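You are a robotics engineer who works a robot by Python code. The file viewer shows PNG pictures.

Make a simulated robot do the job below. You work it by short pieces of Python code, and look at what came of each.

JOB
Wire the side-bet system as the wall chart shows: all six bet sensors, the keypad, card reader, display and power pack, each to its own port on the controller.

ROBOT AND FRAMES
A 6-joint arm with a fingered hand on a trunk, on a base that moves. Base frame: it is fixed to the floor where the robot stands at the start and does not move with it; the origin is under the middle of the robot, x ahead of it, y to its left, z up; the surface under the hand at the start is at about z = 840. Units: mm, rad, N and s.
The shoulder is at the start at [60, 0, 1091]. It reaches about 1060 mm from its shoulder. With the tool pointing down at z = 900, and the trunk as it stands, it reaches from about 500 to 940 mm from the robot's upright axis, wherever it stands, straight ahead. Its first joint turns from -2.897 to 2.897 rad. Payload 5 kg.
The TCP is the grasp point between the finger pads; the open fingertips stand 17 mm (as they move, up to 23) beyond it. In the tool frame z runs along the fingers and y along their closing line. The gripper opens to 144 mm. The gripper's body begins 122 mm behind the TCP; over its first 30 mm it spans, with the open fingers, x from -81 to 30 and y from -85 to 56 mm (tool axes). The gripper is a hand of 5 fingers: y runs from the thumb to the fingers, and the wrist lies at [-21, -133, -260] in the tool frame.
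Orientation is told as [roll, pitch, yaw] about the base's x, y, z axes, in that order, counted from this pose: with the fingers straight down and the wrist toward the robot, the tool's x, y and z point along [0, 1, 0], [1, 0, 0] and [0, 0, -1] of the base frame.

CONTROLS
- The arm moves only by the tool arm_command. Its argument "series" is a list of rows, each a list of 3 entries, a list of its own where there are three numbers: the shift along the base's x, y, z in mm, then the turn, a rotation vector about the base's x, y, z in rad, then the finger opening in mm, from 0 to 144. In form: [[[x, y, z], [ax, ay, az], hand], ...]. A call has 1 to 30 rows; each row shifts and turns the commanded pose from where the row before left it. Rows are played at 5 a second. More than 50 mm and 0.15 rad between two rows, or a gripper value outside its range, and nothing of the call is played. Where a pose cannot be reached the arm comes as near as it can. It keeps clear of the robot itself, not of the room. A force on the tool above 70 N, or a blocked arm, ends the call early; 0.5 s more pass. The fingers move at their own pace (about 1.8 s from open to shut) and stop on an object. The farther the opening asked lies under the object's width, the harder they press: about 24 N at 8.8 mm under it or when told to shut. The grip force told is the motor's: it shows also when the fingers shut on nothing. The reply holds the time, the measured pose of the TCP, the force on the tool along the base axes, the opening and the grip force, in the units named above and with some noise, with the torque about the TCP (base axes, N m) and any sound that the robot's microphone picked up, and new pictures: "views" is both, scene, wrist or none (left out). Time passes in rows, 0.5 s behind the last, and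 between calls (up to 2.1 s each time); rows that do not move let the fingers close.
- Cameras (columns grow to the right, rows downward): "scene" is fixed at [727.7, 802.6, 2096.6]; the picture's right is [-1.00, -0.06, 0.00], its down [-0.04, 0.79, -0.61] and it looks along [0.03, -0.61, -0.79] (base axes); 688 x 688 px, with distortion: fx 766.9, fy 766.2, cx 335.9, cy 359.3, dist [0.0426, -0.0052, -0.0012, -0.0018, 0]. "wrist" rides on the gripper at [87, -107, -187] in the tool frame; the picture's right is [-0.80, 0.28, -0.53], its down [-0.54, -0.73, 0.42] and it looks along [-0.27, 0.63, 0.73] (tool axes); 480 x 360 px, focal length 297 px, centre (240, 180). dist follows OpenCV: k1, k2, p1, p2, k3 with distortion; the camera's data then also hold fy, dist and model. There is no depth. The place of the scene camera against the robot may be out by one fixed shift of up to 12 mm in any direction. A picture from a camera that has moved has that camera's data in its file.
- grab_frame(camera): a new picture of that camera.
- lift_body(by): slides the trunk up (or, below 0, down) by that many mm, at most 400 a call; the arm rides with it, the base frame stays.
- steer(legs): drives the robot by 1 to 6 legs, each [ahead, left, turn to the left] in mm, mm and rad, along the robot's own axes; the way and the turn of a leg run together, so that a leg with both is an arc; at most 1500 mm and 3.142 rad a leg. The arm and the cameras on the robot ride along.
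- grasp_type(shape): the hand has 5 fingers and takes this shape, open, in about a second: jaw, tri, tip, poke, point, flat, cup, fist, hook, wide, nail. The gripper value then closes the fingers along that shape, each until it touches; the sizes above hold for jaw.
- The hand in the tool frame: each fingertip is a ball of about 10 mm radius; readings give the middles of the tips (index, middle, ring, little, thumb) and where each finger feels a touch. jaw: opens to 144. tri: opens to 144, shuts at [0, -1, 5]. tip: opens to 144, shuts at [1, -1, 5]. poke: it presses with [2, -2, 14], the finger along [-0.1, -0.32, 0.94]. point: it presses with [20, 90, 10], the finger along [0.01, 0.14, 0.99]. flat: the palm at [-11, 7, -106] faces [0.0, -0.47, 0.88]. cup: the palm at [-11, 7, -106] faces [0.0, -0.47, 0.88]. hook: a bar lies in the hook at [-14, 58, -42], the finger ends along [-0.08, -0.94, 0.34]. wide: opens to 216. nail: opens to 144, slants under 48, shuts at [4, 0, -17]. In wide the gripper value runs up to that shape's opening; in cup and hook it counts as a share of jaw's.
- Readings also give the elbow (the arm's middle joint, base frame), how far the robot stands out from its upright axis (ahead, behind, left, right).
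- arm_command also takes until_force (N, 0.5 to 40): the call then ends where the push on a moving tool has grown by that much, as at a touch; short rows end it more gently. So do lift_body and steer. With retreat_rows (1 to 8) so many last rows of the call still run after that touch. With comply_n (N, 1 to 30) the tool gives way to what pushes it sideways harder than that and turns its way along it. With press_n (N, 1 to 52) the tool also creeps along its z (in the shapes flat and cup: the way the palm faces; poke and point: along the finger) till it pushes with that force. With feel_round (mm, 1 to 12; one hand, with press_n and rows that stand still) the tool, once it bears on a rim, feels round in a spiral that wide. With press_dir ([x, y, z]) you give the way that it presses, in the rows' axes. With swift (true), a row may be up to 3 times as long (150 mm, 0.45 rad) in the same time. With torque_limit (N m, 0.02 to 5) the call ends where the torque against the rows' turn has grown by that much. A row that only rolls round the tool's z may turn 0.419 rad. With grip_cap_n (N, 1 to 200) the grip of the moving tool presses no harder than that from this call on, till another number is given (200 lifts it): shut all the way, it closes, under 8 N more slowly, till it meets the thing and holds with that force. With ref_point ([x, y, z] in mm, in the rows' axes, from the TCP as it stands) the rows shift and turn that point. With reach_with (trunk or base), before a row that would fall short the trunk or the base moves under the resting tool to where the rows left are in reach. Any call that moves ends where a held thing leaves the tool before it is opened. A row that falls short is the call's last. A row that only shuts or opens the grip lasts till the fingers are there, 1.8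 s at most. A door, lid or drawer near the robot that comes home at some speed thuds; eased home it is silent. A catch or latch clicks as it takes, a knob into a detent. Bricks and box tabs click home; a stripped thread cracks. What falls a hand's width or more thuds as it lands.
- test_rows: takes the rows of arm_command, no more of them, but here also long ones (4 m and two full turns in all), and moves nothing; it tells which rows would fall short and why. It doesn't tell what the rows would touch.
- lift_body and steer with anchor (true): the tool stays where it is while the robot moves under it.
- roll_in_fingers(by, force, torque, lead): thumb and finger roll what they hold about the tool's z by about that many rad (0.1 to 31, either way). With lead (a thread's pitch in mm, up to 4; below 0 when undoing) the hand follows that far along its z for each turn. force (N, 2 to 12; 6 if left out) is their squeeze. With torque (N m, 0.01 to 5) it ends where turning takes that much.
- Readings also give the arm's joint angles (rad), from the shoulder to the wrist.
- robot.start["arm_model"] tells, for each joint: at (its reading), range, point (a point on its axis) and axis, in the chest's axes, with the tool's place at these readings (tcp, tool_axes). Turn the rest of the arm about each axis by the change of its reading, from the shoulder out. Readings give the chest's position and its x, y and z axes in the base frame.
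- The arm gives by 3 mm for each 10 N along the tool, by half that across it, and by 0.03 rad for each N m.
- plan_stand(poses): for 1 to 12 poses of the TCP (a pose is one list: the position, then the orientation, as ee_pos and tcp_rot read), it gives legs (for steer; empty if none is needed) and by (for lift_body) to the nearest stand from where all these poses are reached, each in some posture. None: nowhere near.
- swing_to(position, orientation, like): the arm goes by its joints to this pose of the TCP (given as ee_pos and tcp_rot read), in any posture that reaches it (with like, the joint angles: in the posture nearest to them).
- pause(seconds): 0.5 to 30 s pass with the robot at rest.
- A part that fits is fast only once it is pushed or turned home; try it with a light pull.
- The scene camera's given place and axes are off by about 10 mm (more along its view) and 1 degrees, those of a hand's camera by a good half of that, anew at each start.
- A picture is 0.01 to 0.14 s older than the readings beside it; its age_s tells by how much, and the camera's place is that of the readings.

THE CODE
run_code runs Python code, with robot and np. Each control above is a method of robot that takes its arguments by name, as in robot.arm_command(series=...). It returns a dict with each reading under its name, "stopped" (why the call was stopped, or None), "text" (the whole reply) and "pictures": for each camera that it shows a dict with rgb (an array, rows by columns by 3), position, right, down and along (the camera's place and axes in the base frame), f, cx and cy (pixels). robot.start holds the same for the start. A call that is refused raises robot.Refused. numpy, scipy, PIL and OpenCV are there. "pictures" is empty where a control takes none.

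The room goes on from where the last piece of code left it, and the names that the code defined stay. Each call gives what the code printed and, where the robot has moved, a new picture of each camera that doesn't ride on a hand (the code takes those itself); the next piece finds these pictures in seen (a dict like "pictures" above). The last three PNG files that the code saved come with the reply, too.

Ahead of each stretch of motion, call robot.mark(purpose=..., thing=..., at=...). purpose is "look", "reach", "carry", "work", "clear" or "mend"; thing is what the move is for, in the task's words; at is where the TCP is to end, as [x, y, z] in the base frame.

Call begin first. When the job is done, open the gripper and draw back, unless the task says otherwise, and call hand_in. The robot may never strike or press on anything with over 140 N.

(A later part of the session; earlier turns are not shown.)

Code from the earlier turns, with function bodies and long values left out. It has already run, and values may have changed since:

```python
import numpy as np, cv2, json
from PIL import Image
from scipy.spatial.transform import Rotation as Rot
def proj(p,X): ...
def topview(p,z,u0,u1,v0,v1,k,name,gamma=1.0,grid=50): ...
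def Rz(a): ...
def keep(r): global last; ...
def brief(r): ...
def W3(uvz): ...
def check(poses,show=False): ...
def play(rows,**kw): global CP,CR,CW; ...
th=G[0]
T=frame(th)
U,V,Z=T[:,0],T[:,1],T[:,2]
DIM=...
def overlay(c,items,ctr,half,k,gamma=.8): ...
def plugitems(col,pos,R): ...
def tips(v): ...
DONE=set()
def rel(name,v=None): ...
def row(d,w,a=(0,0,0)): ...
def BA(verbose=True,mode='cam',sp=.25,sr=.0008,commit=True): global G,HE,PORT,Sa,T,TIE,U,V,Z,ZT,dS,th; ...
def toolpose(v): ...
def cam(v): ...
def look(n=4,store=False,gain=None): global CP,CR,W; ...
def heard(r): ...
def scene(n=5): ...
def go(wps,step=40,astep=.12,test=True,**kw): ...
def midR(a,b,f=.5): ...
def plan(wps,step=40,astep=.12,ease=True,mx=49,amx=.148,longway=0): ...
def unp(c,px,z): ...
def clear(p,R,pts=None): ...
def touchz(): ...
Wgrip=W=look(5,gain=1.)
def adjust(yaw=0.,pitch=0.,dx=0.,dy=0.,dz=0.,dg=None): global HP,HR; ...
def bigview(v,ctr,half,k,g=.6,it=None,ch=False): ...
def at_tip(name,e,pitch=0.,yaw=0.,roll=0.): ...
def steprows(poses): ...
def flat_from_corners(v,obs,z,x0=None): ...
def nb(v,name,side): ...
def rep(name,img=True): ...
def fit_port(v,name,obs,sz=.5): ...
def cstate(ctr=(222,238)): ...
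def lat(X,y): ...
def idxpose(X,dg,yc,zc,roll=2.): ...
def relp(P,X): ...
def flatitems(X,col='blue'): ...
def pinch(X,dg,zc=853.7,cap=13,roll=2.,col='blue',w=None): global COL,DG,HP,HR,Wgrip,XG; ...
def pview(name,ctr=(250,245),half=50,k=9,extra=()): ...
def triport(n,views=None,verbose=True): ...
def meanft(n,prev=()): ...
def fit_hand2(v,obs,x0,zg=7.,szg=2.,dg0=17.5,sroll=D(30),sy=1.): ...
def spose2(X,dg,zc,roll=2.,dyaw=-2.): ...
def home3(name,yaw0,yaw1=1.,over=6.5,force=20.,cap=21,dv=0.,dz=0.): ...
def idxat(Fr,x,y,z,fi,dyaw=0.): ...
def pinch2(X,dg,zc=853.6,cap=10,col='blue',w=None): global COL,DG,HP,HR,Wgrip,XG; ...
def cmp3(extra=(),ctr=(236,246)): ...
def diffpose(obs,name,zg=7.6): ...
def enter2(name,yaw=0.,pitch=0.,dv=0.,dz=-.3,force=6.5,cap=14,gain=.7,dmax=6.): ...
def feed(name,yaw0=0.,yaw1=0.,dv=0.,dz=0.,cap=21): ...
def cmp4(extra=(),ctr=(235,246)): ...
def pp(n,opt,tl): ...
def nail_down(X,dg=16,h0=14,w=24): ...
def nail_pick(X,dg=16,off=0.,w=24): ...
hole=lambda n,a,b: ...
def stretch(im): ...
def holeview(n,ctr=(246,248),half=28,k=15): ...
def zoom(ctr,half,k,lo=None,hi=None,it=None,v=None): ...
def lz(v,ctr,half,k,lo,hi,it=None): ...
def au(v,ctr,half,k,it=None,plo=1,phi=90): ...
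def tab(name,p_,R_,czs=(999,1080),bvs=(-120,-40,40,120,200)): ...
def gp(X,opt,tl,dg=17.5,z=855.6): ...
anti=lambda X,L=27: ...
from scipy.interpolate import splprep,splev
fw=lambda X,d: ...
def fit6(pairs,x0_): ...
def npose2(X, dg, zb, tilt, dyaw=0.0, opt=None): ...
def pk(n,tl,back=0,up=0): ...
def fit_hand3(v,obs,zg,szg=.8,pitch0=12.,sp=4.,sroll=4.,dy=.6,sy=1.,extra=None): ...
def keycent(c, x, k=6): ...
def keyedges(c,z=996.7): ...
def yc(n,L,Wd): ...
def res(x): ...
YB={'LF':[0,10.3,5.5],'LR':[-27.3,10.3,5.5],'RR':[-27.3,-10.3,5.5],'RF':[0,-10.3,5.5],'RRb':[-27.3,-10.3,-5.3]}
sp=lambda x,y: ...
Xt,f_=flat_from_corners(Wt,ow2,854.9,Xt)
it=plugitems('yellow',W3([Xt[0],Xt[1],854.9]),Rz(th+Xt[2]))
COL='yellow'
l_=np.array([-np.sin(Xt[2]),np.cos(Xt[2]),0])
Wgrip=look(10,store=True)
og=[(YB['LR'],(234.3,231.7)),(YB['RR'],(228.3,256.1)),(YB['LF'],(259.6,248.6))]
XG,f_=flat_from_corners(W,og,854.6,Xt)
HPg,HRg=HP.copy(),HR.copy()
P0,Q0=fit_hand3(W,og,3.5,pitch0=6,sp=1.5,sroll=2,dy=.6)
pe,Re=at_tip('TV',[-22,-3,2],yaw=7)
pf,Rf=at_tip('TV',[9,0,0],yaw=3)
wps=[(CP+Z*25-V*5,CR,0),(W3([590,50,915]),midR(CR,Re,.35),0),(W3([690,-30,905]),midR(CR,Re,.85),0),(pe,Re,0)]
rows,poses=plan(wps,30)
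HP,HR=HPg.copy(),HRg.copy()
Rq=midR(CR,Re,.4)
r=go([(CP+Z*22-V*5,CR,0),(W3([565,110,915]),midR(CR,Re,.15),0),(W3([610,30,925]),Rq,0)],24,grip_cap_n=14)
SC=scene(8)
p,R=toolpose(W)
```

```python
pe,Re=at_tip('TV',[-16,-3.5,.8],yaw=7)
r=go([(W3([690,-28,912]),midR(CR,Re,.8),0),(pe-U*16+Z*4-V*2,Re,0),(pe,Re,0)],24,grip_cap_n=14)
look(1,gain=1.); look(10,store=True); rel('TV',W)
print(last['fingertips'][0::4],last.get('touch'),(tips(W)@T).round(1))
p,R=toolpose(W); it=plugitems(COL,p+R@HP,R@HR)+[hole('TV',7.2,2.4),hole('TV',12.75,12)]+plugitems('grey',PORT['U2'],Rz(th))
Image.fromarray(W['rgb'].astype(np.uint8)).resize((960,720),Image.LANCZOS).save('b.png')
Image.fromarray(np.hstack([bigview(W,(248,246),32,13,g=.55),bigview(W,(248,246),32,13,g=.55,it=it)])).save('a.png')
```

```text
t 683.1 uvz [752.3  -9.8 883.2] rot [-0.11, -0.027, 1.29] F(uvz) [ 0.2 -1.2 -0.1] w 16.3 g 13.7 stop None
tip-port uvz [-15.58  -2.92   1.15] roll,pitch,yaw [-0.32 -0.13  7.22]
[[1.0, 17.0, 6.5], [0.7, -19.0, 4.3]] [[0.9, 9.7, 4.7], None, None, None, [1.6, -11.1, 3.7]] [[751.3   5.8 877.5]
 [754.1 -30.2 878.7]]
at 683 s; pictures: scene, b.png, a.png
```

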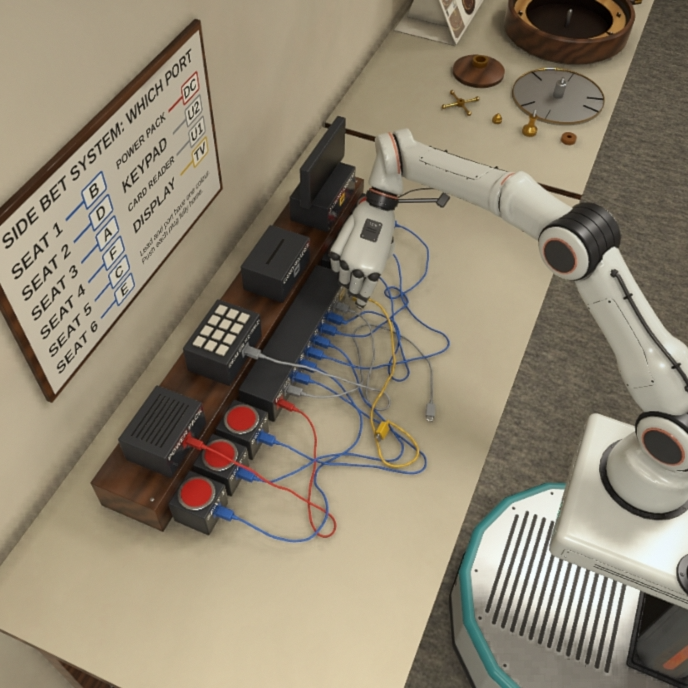

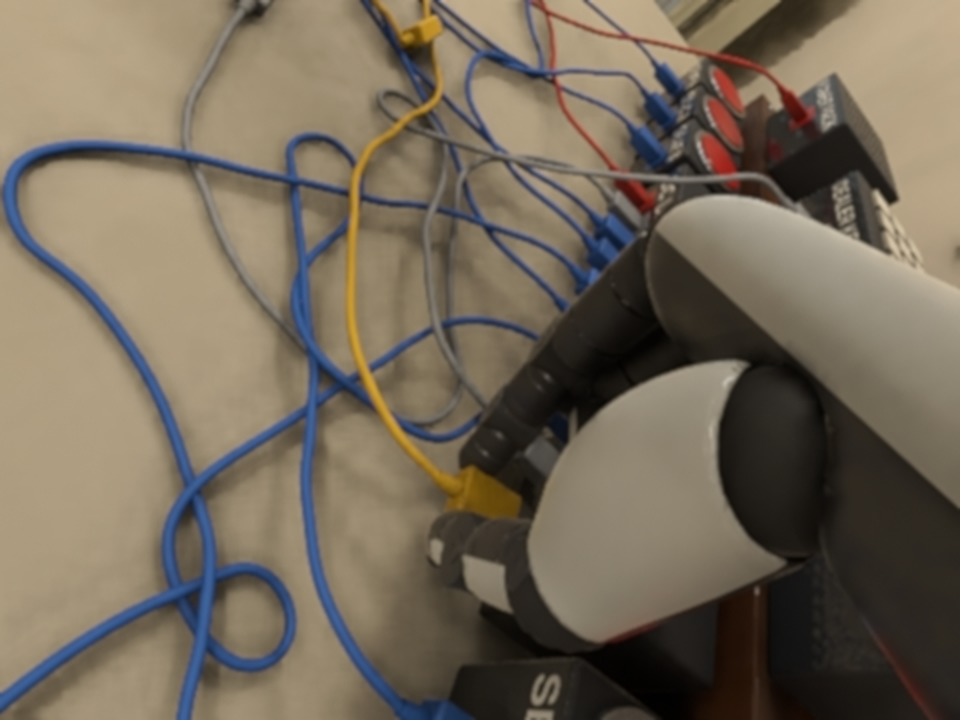

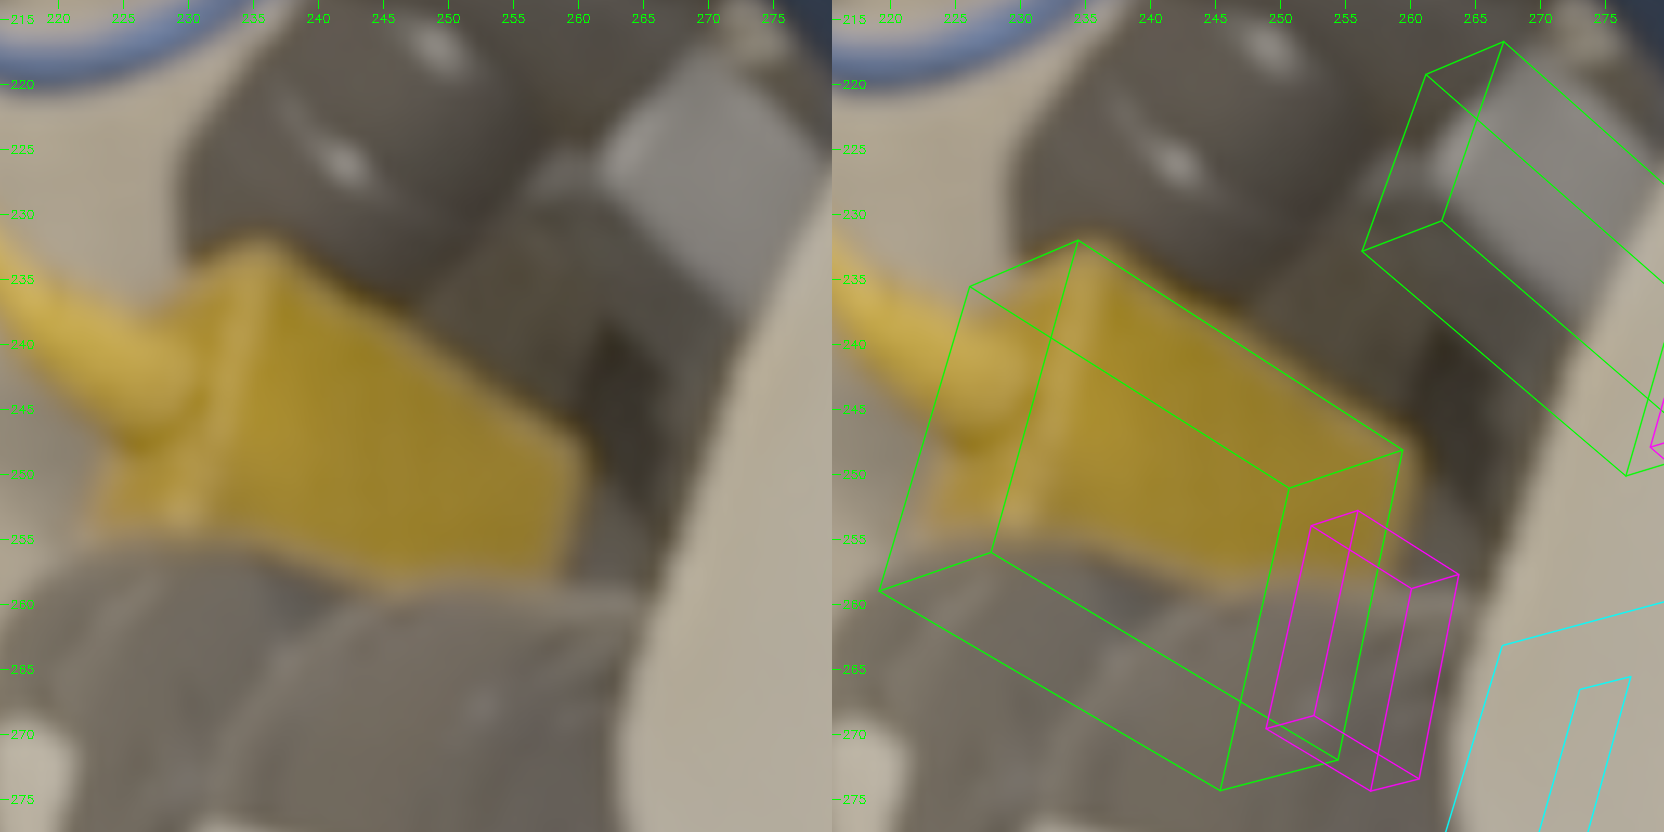

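```python
Image.fromarray(np.hstack([bigview(Wgrip,(244,244),20,21,g=.55),bigview(W,(244,244),20,21,g=.55)])).save('a.png')
def diff3(obs,name,zg,pitch0,**kw):
    P,Q=fit_hand3(W,obs,zg,pitch0=pitch0,**kw); p,R=toolpose(W)
    P1=HPg+(P-P0); Q1=Q@Q0.T@HRg
    print('diff',((p+R@(P1+Q1[:,0]*DIM[COL]['tl'])-PORT[name])@T).round(1),np.degrees(Rot.from_matrix(Rz(-th)@R@Q1).as_rotvec()).round(1)); return P1,Q1
ob=[(YB['LR'],(234.7,231.1)),(YB['RR'],(228.5,255.2)),(YB['LF'],(260.8,247.2))]
P0,Q0=fit_hand3(Wgrip,og,3.5,pitch0=6,sp=3,sroll=2,dy=.6,szg=.4,sy=2)
P1,Q1=diff3(ob,'TV',3.5,6,sp=3,sroll=2,dy=.6,szg=.4,sy=2)
```

```text
HP [-21.3   1.1  11.3] yaw,pitch,roll [ 3.   6.2 -1. ] +- [0.9 1.4 1.5] [0.4 0.5 0.7] tip [-30.3   1.6  12.3] res [ 0.8  1.2 -0.6 -0.4 -0.2 -0.7  0.5 -0.1  0.1 -0.5]
HP [-21.7   2.2  10.5] yaw,pitch,roll [ 3.4  4.2 -0.4] +- [0.9 1.5 1.5] [0.4 0.5 0.7] tip [-30.6   2.7  11.2] res [ 0.7  0.7 -0.3 -0.2 -0.4 -0.4  0.6 -0.2 -0.6 -0.2]
diff [-15.4  -1.8   2.2] [ 0.3 -2.1  7.6]
at 683 s; pictures: a.png
```

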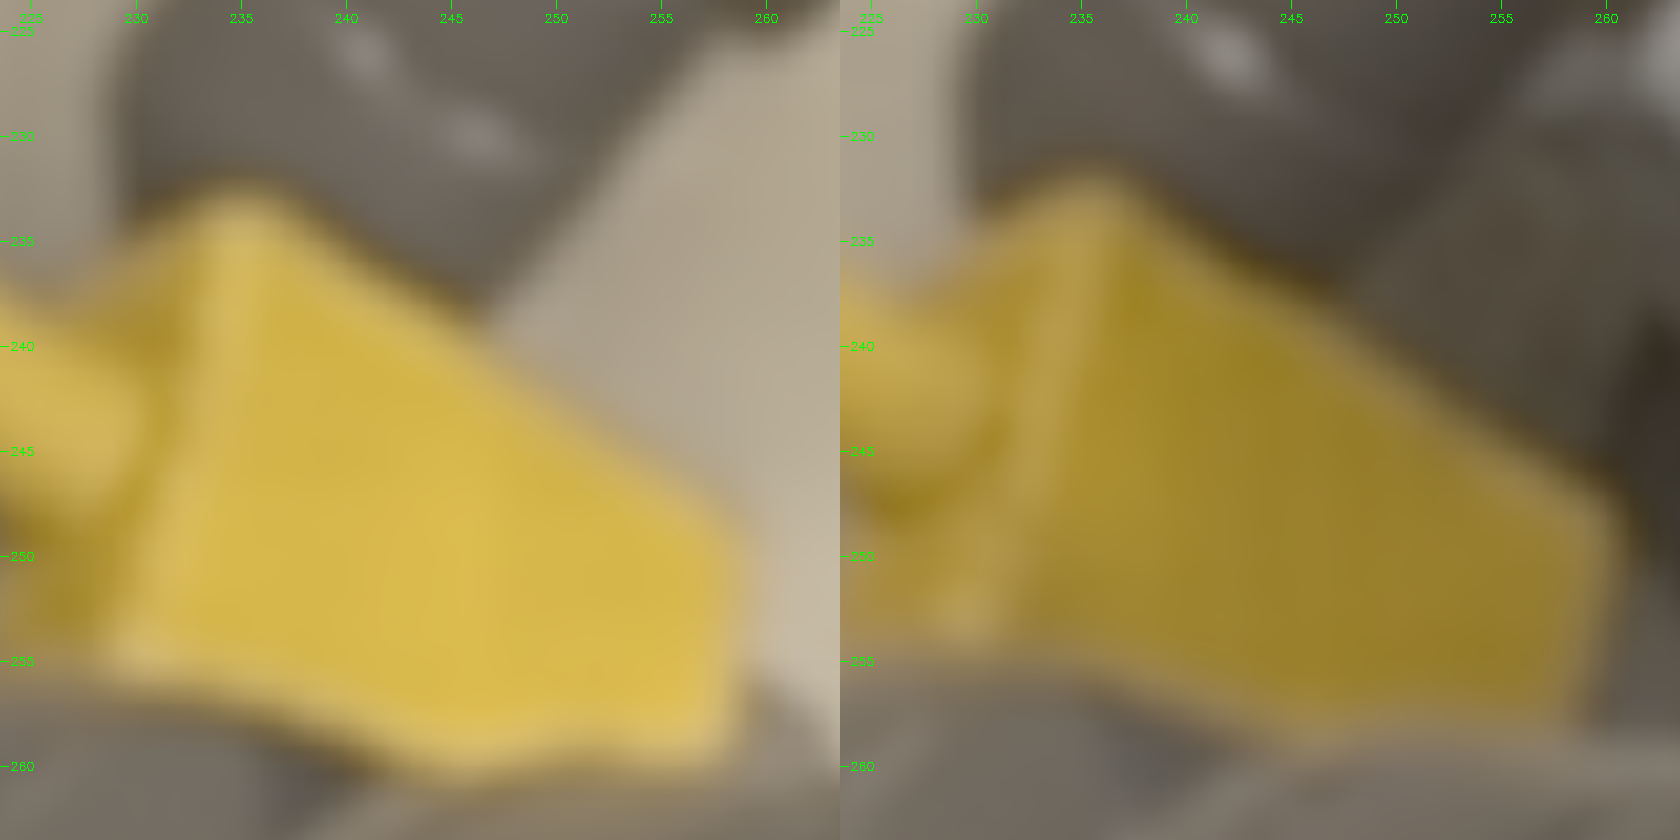

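```python
adjust(dy=.8,dz=.3)
robot.mark(purpose='work',thing='display lead plug into port TV',at=at_tip('TV',[9,0,0],yaw=3)[0].tolist())
ps=[at_tip('TV',[x,v_,z_],yaw=7) for x,v_,z_ in((-11,-1.3,.9),(-6.5,.1,.2),(-3.8,.8,0))]
r=play(steprows(ps),grip_cap_n=15); brief(r); look(1,gain=.7); look(10); rel('TV',W)
print(last['fingertips'][0::4],last.get('touch'),(tips(W)@T).round(1))
p,R=toolpose(W); it=plugitems(COL,p+R@HP,R@HR)+[hole('TV',7.2,2.4),hole('TV',12.75,12)]+plugitems('grey',PORT['U2'],Rz(th))
Image.fromarray(np.hstack([bigview(W,(248,244),28,15,g=.5),bigview(W,(248,244),28,15,g=.5,it=it)])).save('a.png')
```

```text
t 684.2 uvz [765.9  -7.5 883.4] rot [-0.105, -0.037, 1.281] F(uvz) [ 0.7  0.5 -0.2] w 14.1 g 15.3 stop None
tip-port uvz [-2.42  0.76  0.73] roll,pitch,yaw [0.17 0.14 6.74]
[[1.0, 17.0, 6.5], [0.7, -19.0, 4.3]] [[1.2, 9.6, 6.0], None, None, None, [-0.2, -10.5, 5.4]] [[764.7   8.9 877. ]
 [767.2 -27.  878. ]]
at 684 s; pictures: scene, a.png
```

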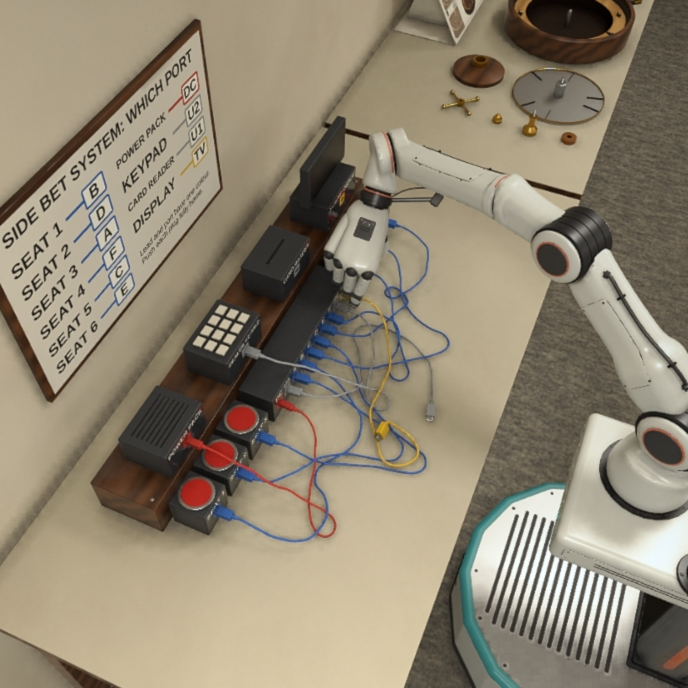

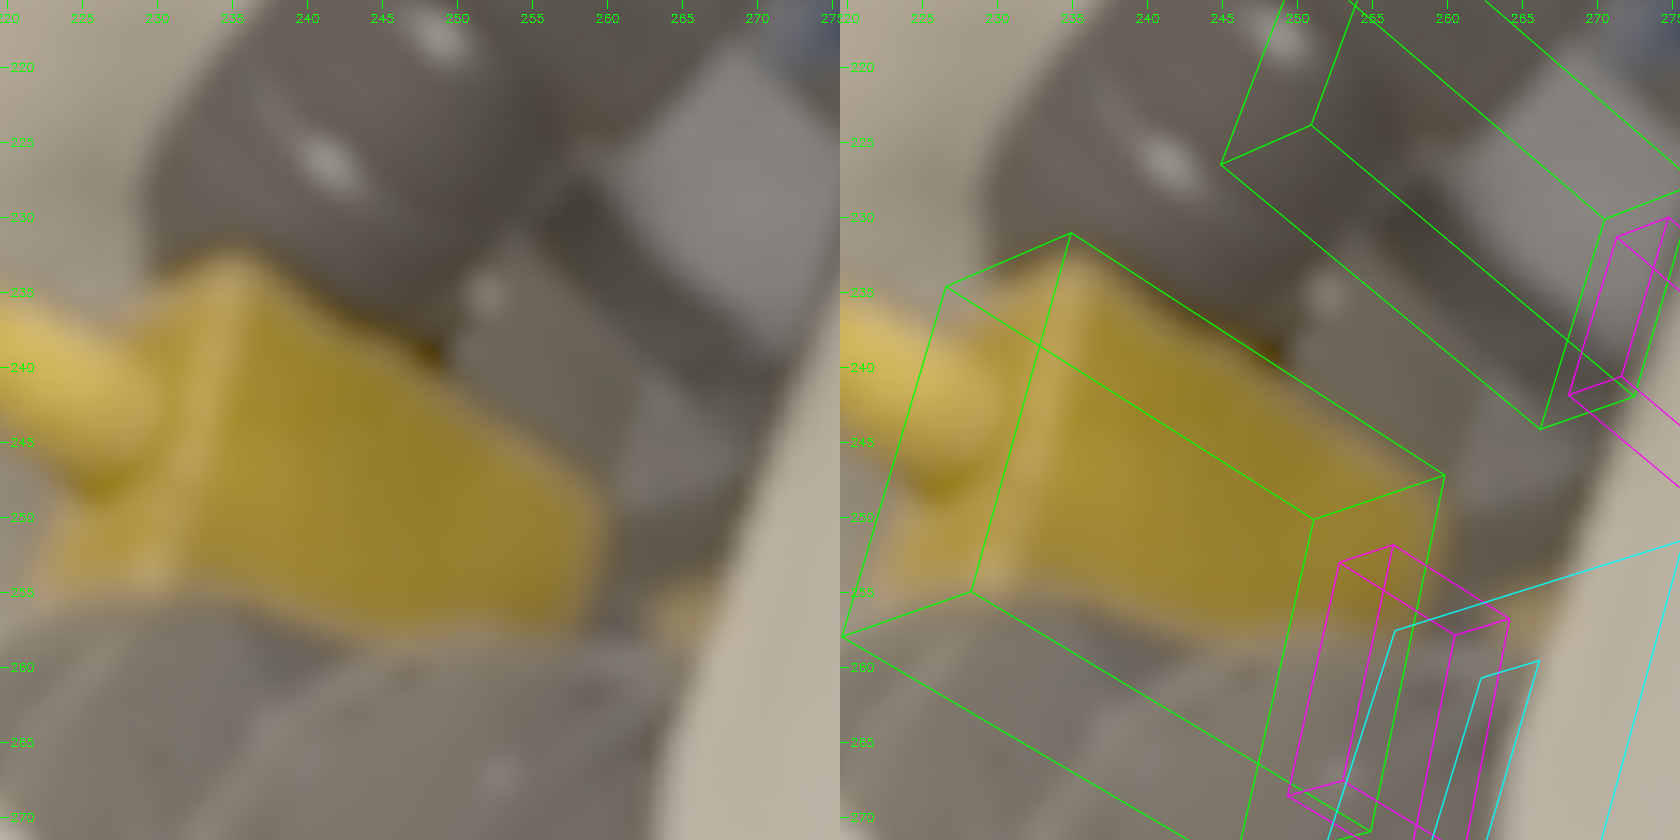

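```python
adjust(dy=-.7,dz=-.1)
r=play([row([.4,1.3,-.4],0),row([1.4,.1,0],0),row([1.6,-.3,0],0),row([1.8,-.3,0],0),row([1.8,0,0],0),row([1.6,0,0],0)],until_force=7,grip_cap_n=17); brief(r)
look(1,gain=1.); look(10); rel('TV',W)
print(last['fingertips'][0::4],last.get('touch'),(tips(W)@T).round(1),(np.array(r['torque'])@T).round(2))
p,R=toolpose(W); it=plugitems(COL,p+R@HP,R@HR)+[hole('TV',7.2,2.4),hole('TV',12.75,12)]+plugitems('grey',PORT['U2'],Rz(th))
Image.fromarray(np.hstack([bigview(W,(248,244),28,15,g=.5),bigview(W,(248,244),28,15,g=.5,it=it)])).save('a.png')
```

```text
t 686.5 uvz [773.2  -7.2 883.2] rot [-0.105, -0.037, 1.281] F(uvz) [-1.9 -0.1  0.8] w 15.4 g 16.7 stop stopped in row 6: the force on the tool changed by as much as was asked; the commanded pose now lies on the row's line, as far along as the tool got
tip-port uvz [4.49 0.37 0.81] roll,pitch,yaw [0.21 0.19 6.74]
[[2.0, 17.1, 7.1], [0.7, -19.0, 4.1]] [[2.5, 10.6, 5.1], None, None, None, [0.8, -11.2, 3.7]] [[770.6   9.3 876.6]
 [774.  -26.8 878.4]] [0.04 0.04 0.02]
at 686 s; pictures: scene, a.png
```

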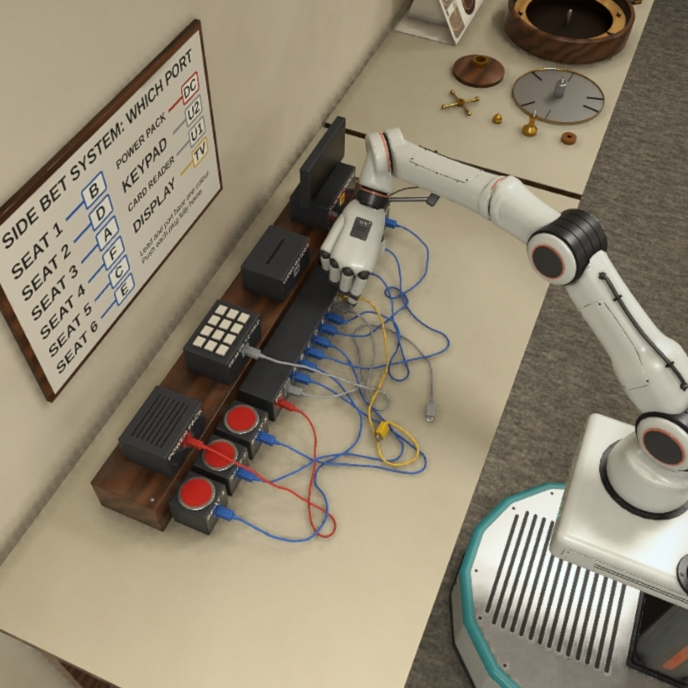

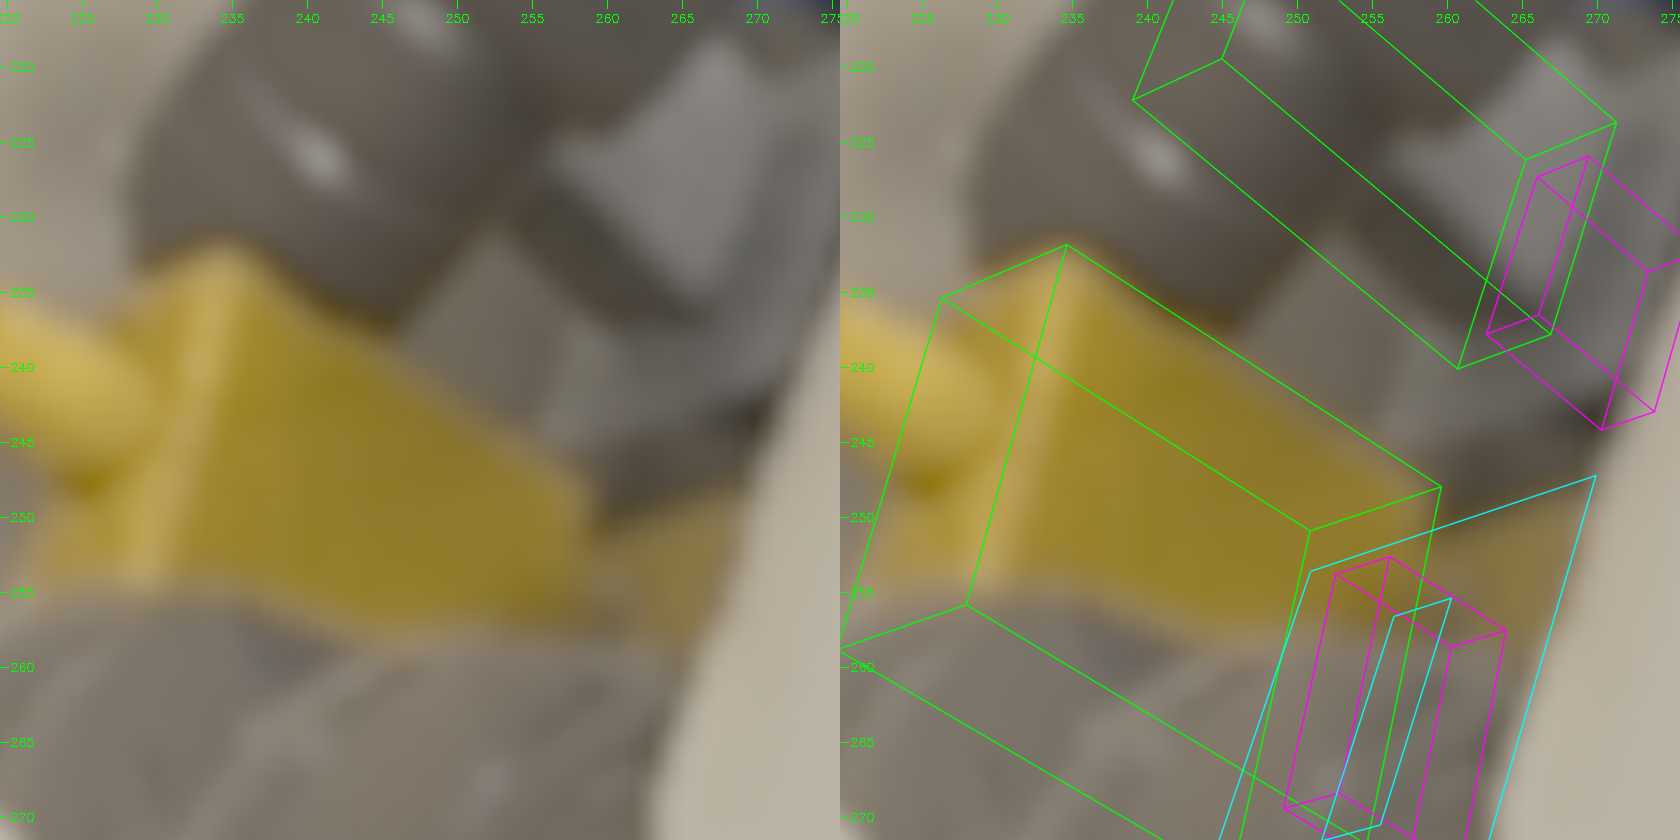

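```python
r,e=home3('TV',6.5,4.2,dv=0.3,dz=0.5,over=6,force=20,cap=21); print('TV' in DONE,(np.array(r['torque'])@T).round(2),last.get('touch'))
p,R=toolpose(W); it=plugitems(COL,p+R@HP,R@HR)+[hole('TV',7.2,2.4),hole('TV',12.75,12)]+plugitems('grey',PORT['U2'],Rz(th))
Image.fromarray(np.hstack([bigview(W,(248,244),28,15,g=.5),bigview(W,(248,244),28,15,g=.5,it=it)])).save('a.png')
```

```text
t 687.6 uvz [778.6  -5.7 884.2] rot [-0.1, -0.04, 1.242] F(uvz) [-14.4   1.6   0.7] w 15.4 g 20.2 stop None
depth [9.7 0.8 1.1] ['heard: snap'] [[0.7, 16.4, 4.8], [2.4, -18.7, 4.1]] [array([777.5,   7. , 879. ]), array([776.6, -17.2, 879.7])]
True [0.03 0.05 0.1 ] [[0.8, 13.1, 5.1], None, None, None, [2.2, -11.0, 3.3]]
at 688 s; pictures: scene, a.png
```

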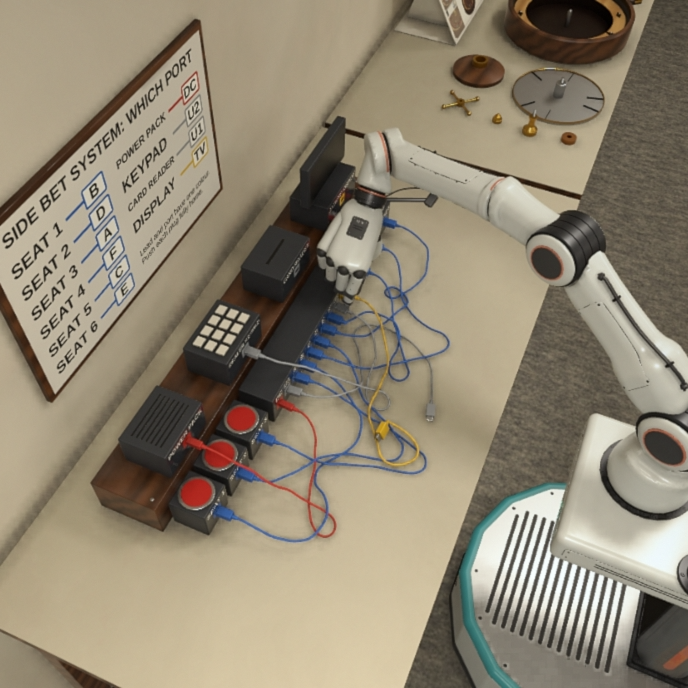

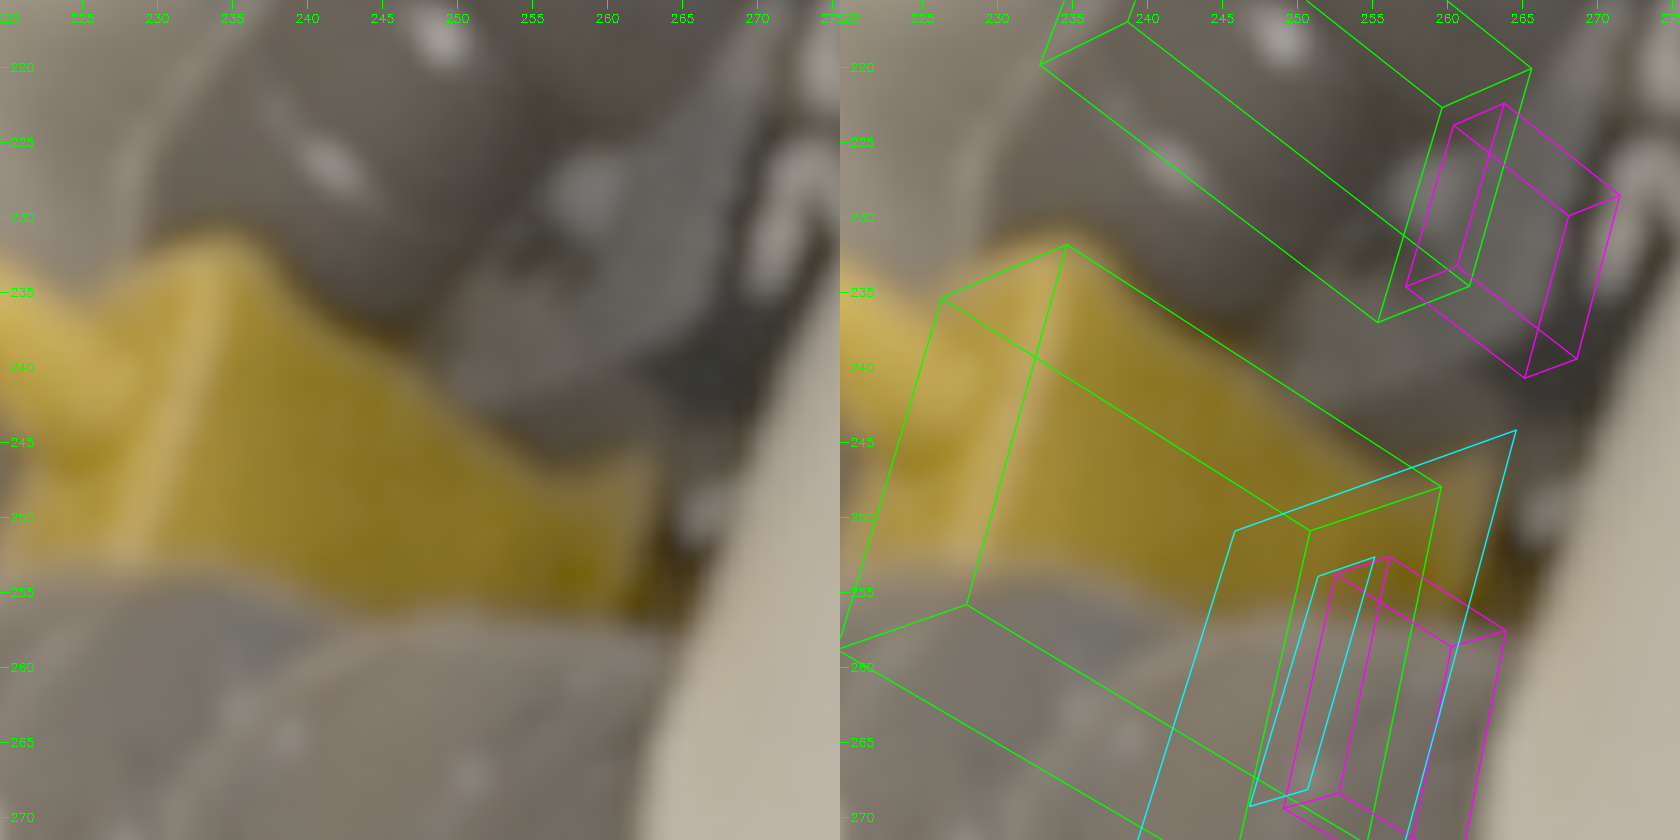

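```python
robot.mark(purpose='clear',thing='display lead plug in port TV',at=W3([768,-10,903]).tolist())
r=play([row([-5,-1,-.8],0),row([0,-1.8,0],22),row([-1,-.5,6],22),row([-4,-1,13],24)],grip_cap_n=15); brief(r); print(r.get('touch'),heard(r))
look(1,gain=1.); look(8,store=True); SC=scene(12)
Image.fromarray(overlay(SC,[],(395,430),45,12,.8)).save('c.png')
topview(SC,848,420,860,-80,420,2.8,'a.png',grid=50)
Image.fromarray(W['rgb'].astype(np.uint8)).resize((960,720),Image.LANCZOS).save('b.png')
```

```text
t 689.6 uvz [769.3  -8.1 898.5] rot [-0.107, -0.036, 1.242] F(uvz) [ 0.7 -0.5  0.2] w 25.1 g 0.0 stop None
None []
at 690 s; pictures: scene, c.png, a.png, b.png
```

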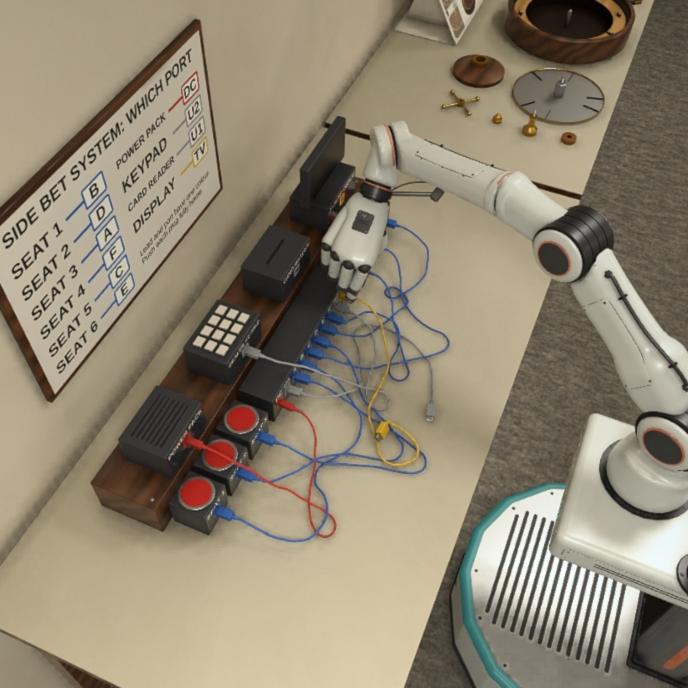

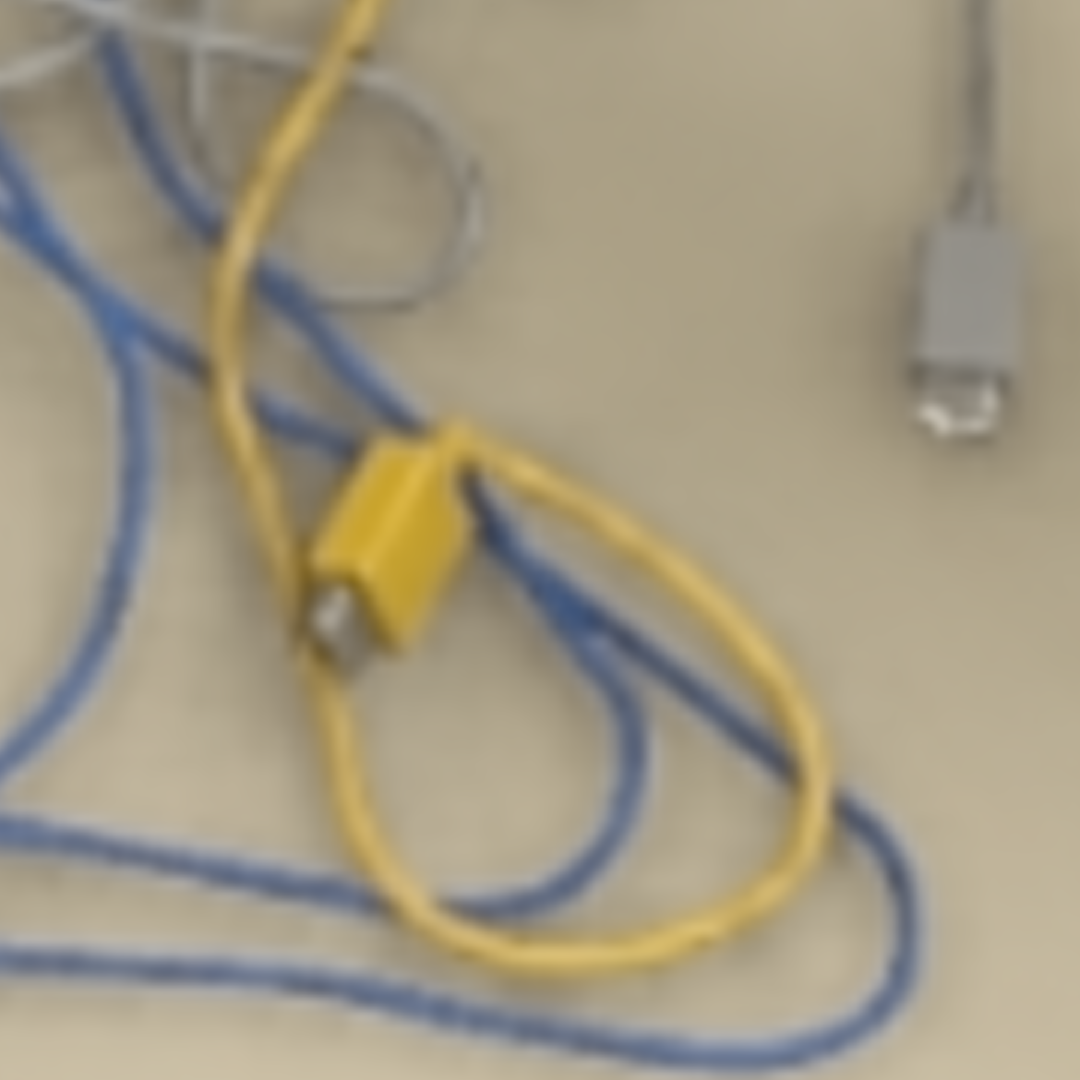

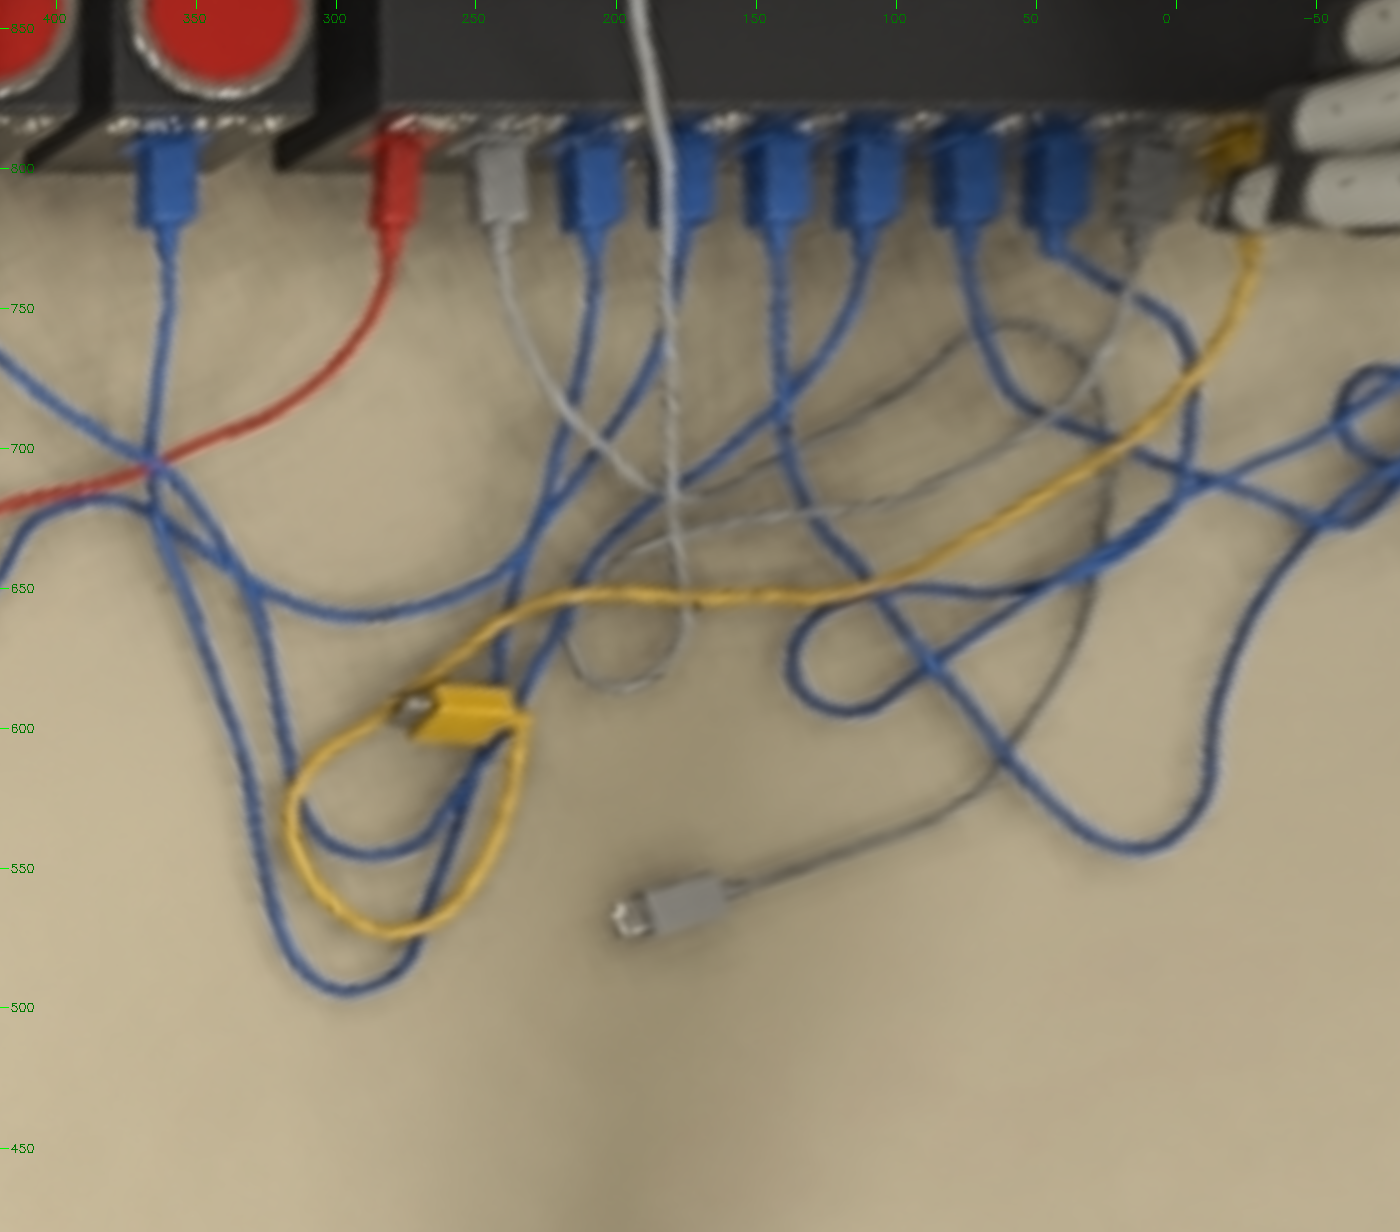

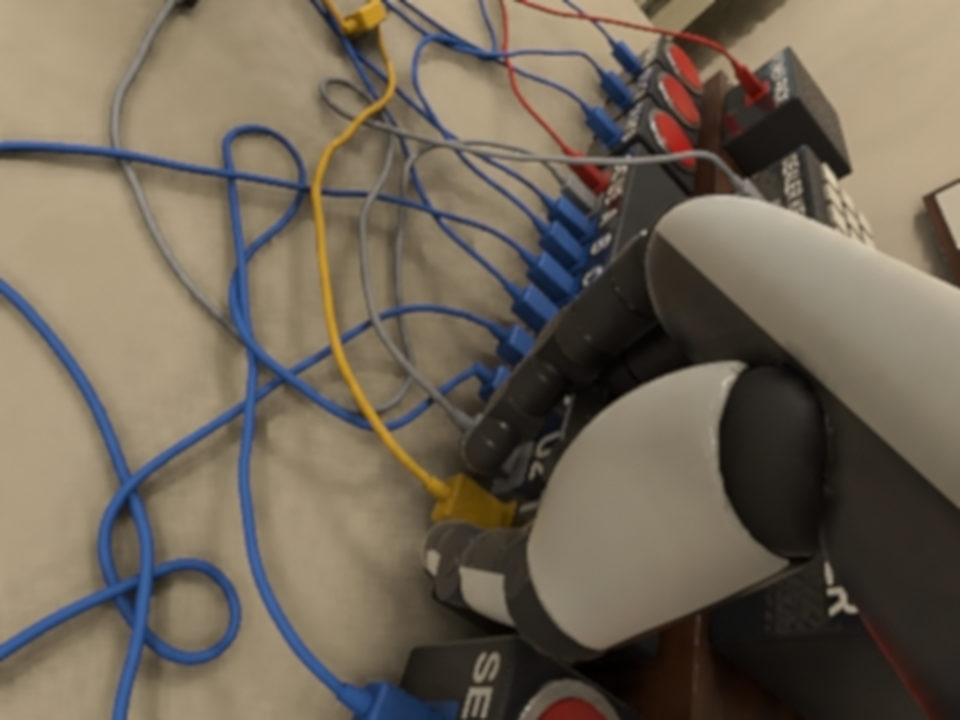

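```python
look(16); Wa=W; SCa=scene(16)
Image.fromarray(np.hstack([bigview(W,(182,16),16,27,g=.7),overlay(SCa,[],(382,432),16,27,.8)])).save('a.png')
def tricurve(c,wpts,c2,spts,zs=np.arange(838,985,.5)):
    tck,_=splprep(np.array(spts,float).T,s=0,k=min(3,len(spts)-1)); cur=np.array(splev(np.linspace(0,1,500),tck)).T; out=[]
    for q in wpts:
        X=np.array([W3(unp(c,q,z)) for z in zs]); d=np.linalg.norm(cur[None]-proj(c2,X)[:,None],axis=2).min(1); i=d.argmin(); out.append(np.r_[X[i]@T,d[i]].round(1))
    return np.array(out)
print(tricurve(cam(W),np.array([(700,153),(640,158),(560,158),(490,150),(430,139),(385,127),(345,112)])/2-.25,SCa,[(262,355),(280,362),(300,366),(330,375),(355,385),(372,390),(383,394),(389,402)]))
Image.fromarray(overlay(SCa,[],(325,385),75,8,.8)).save('c.png')
```

```text
[[812.7 261.2 954.5   0.3]
 [784.1 240.  932.    0.2]
 [745.6 217.1 904.5   0.2]
 [710.9 203.7 882.    0.2]
 [680.3 193.  865.    0.1]
 [656.7 184.5 855.    0.2]
 [635.  178.7 847.5   0.1]]
at 690 s; pictures: a.png, c.png
```

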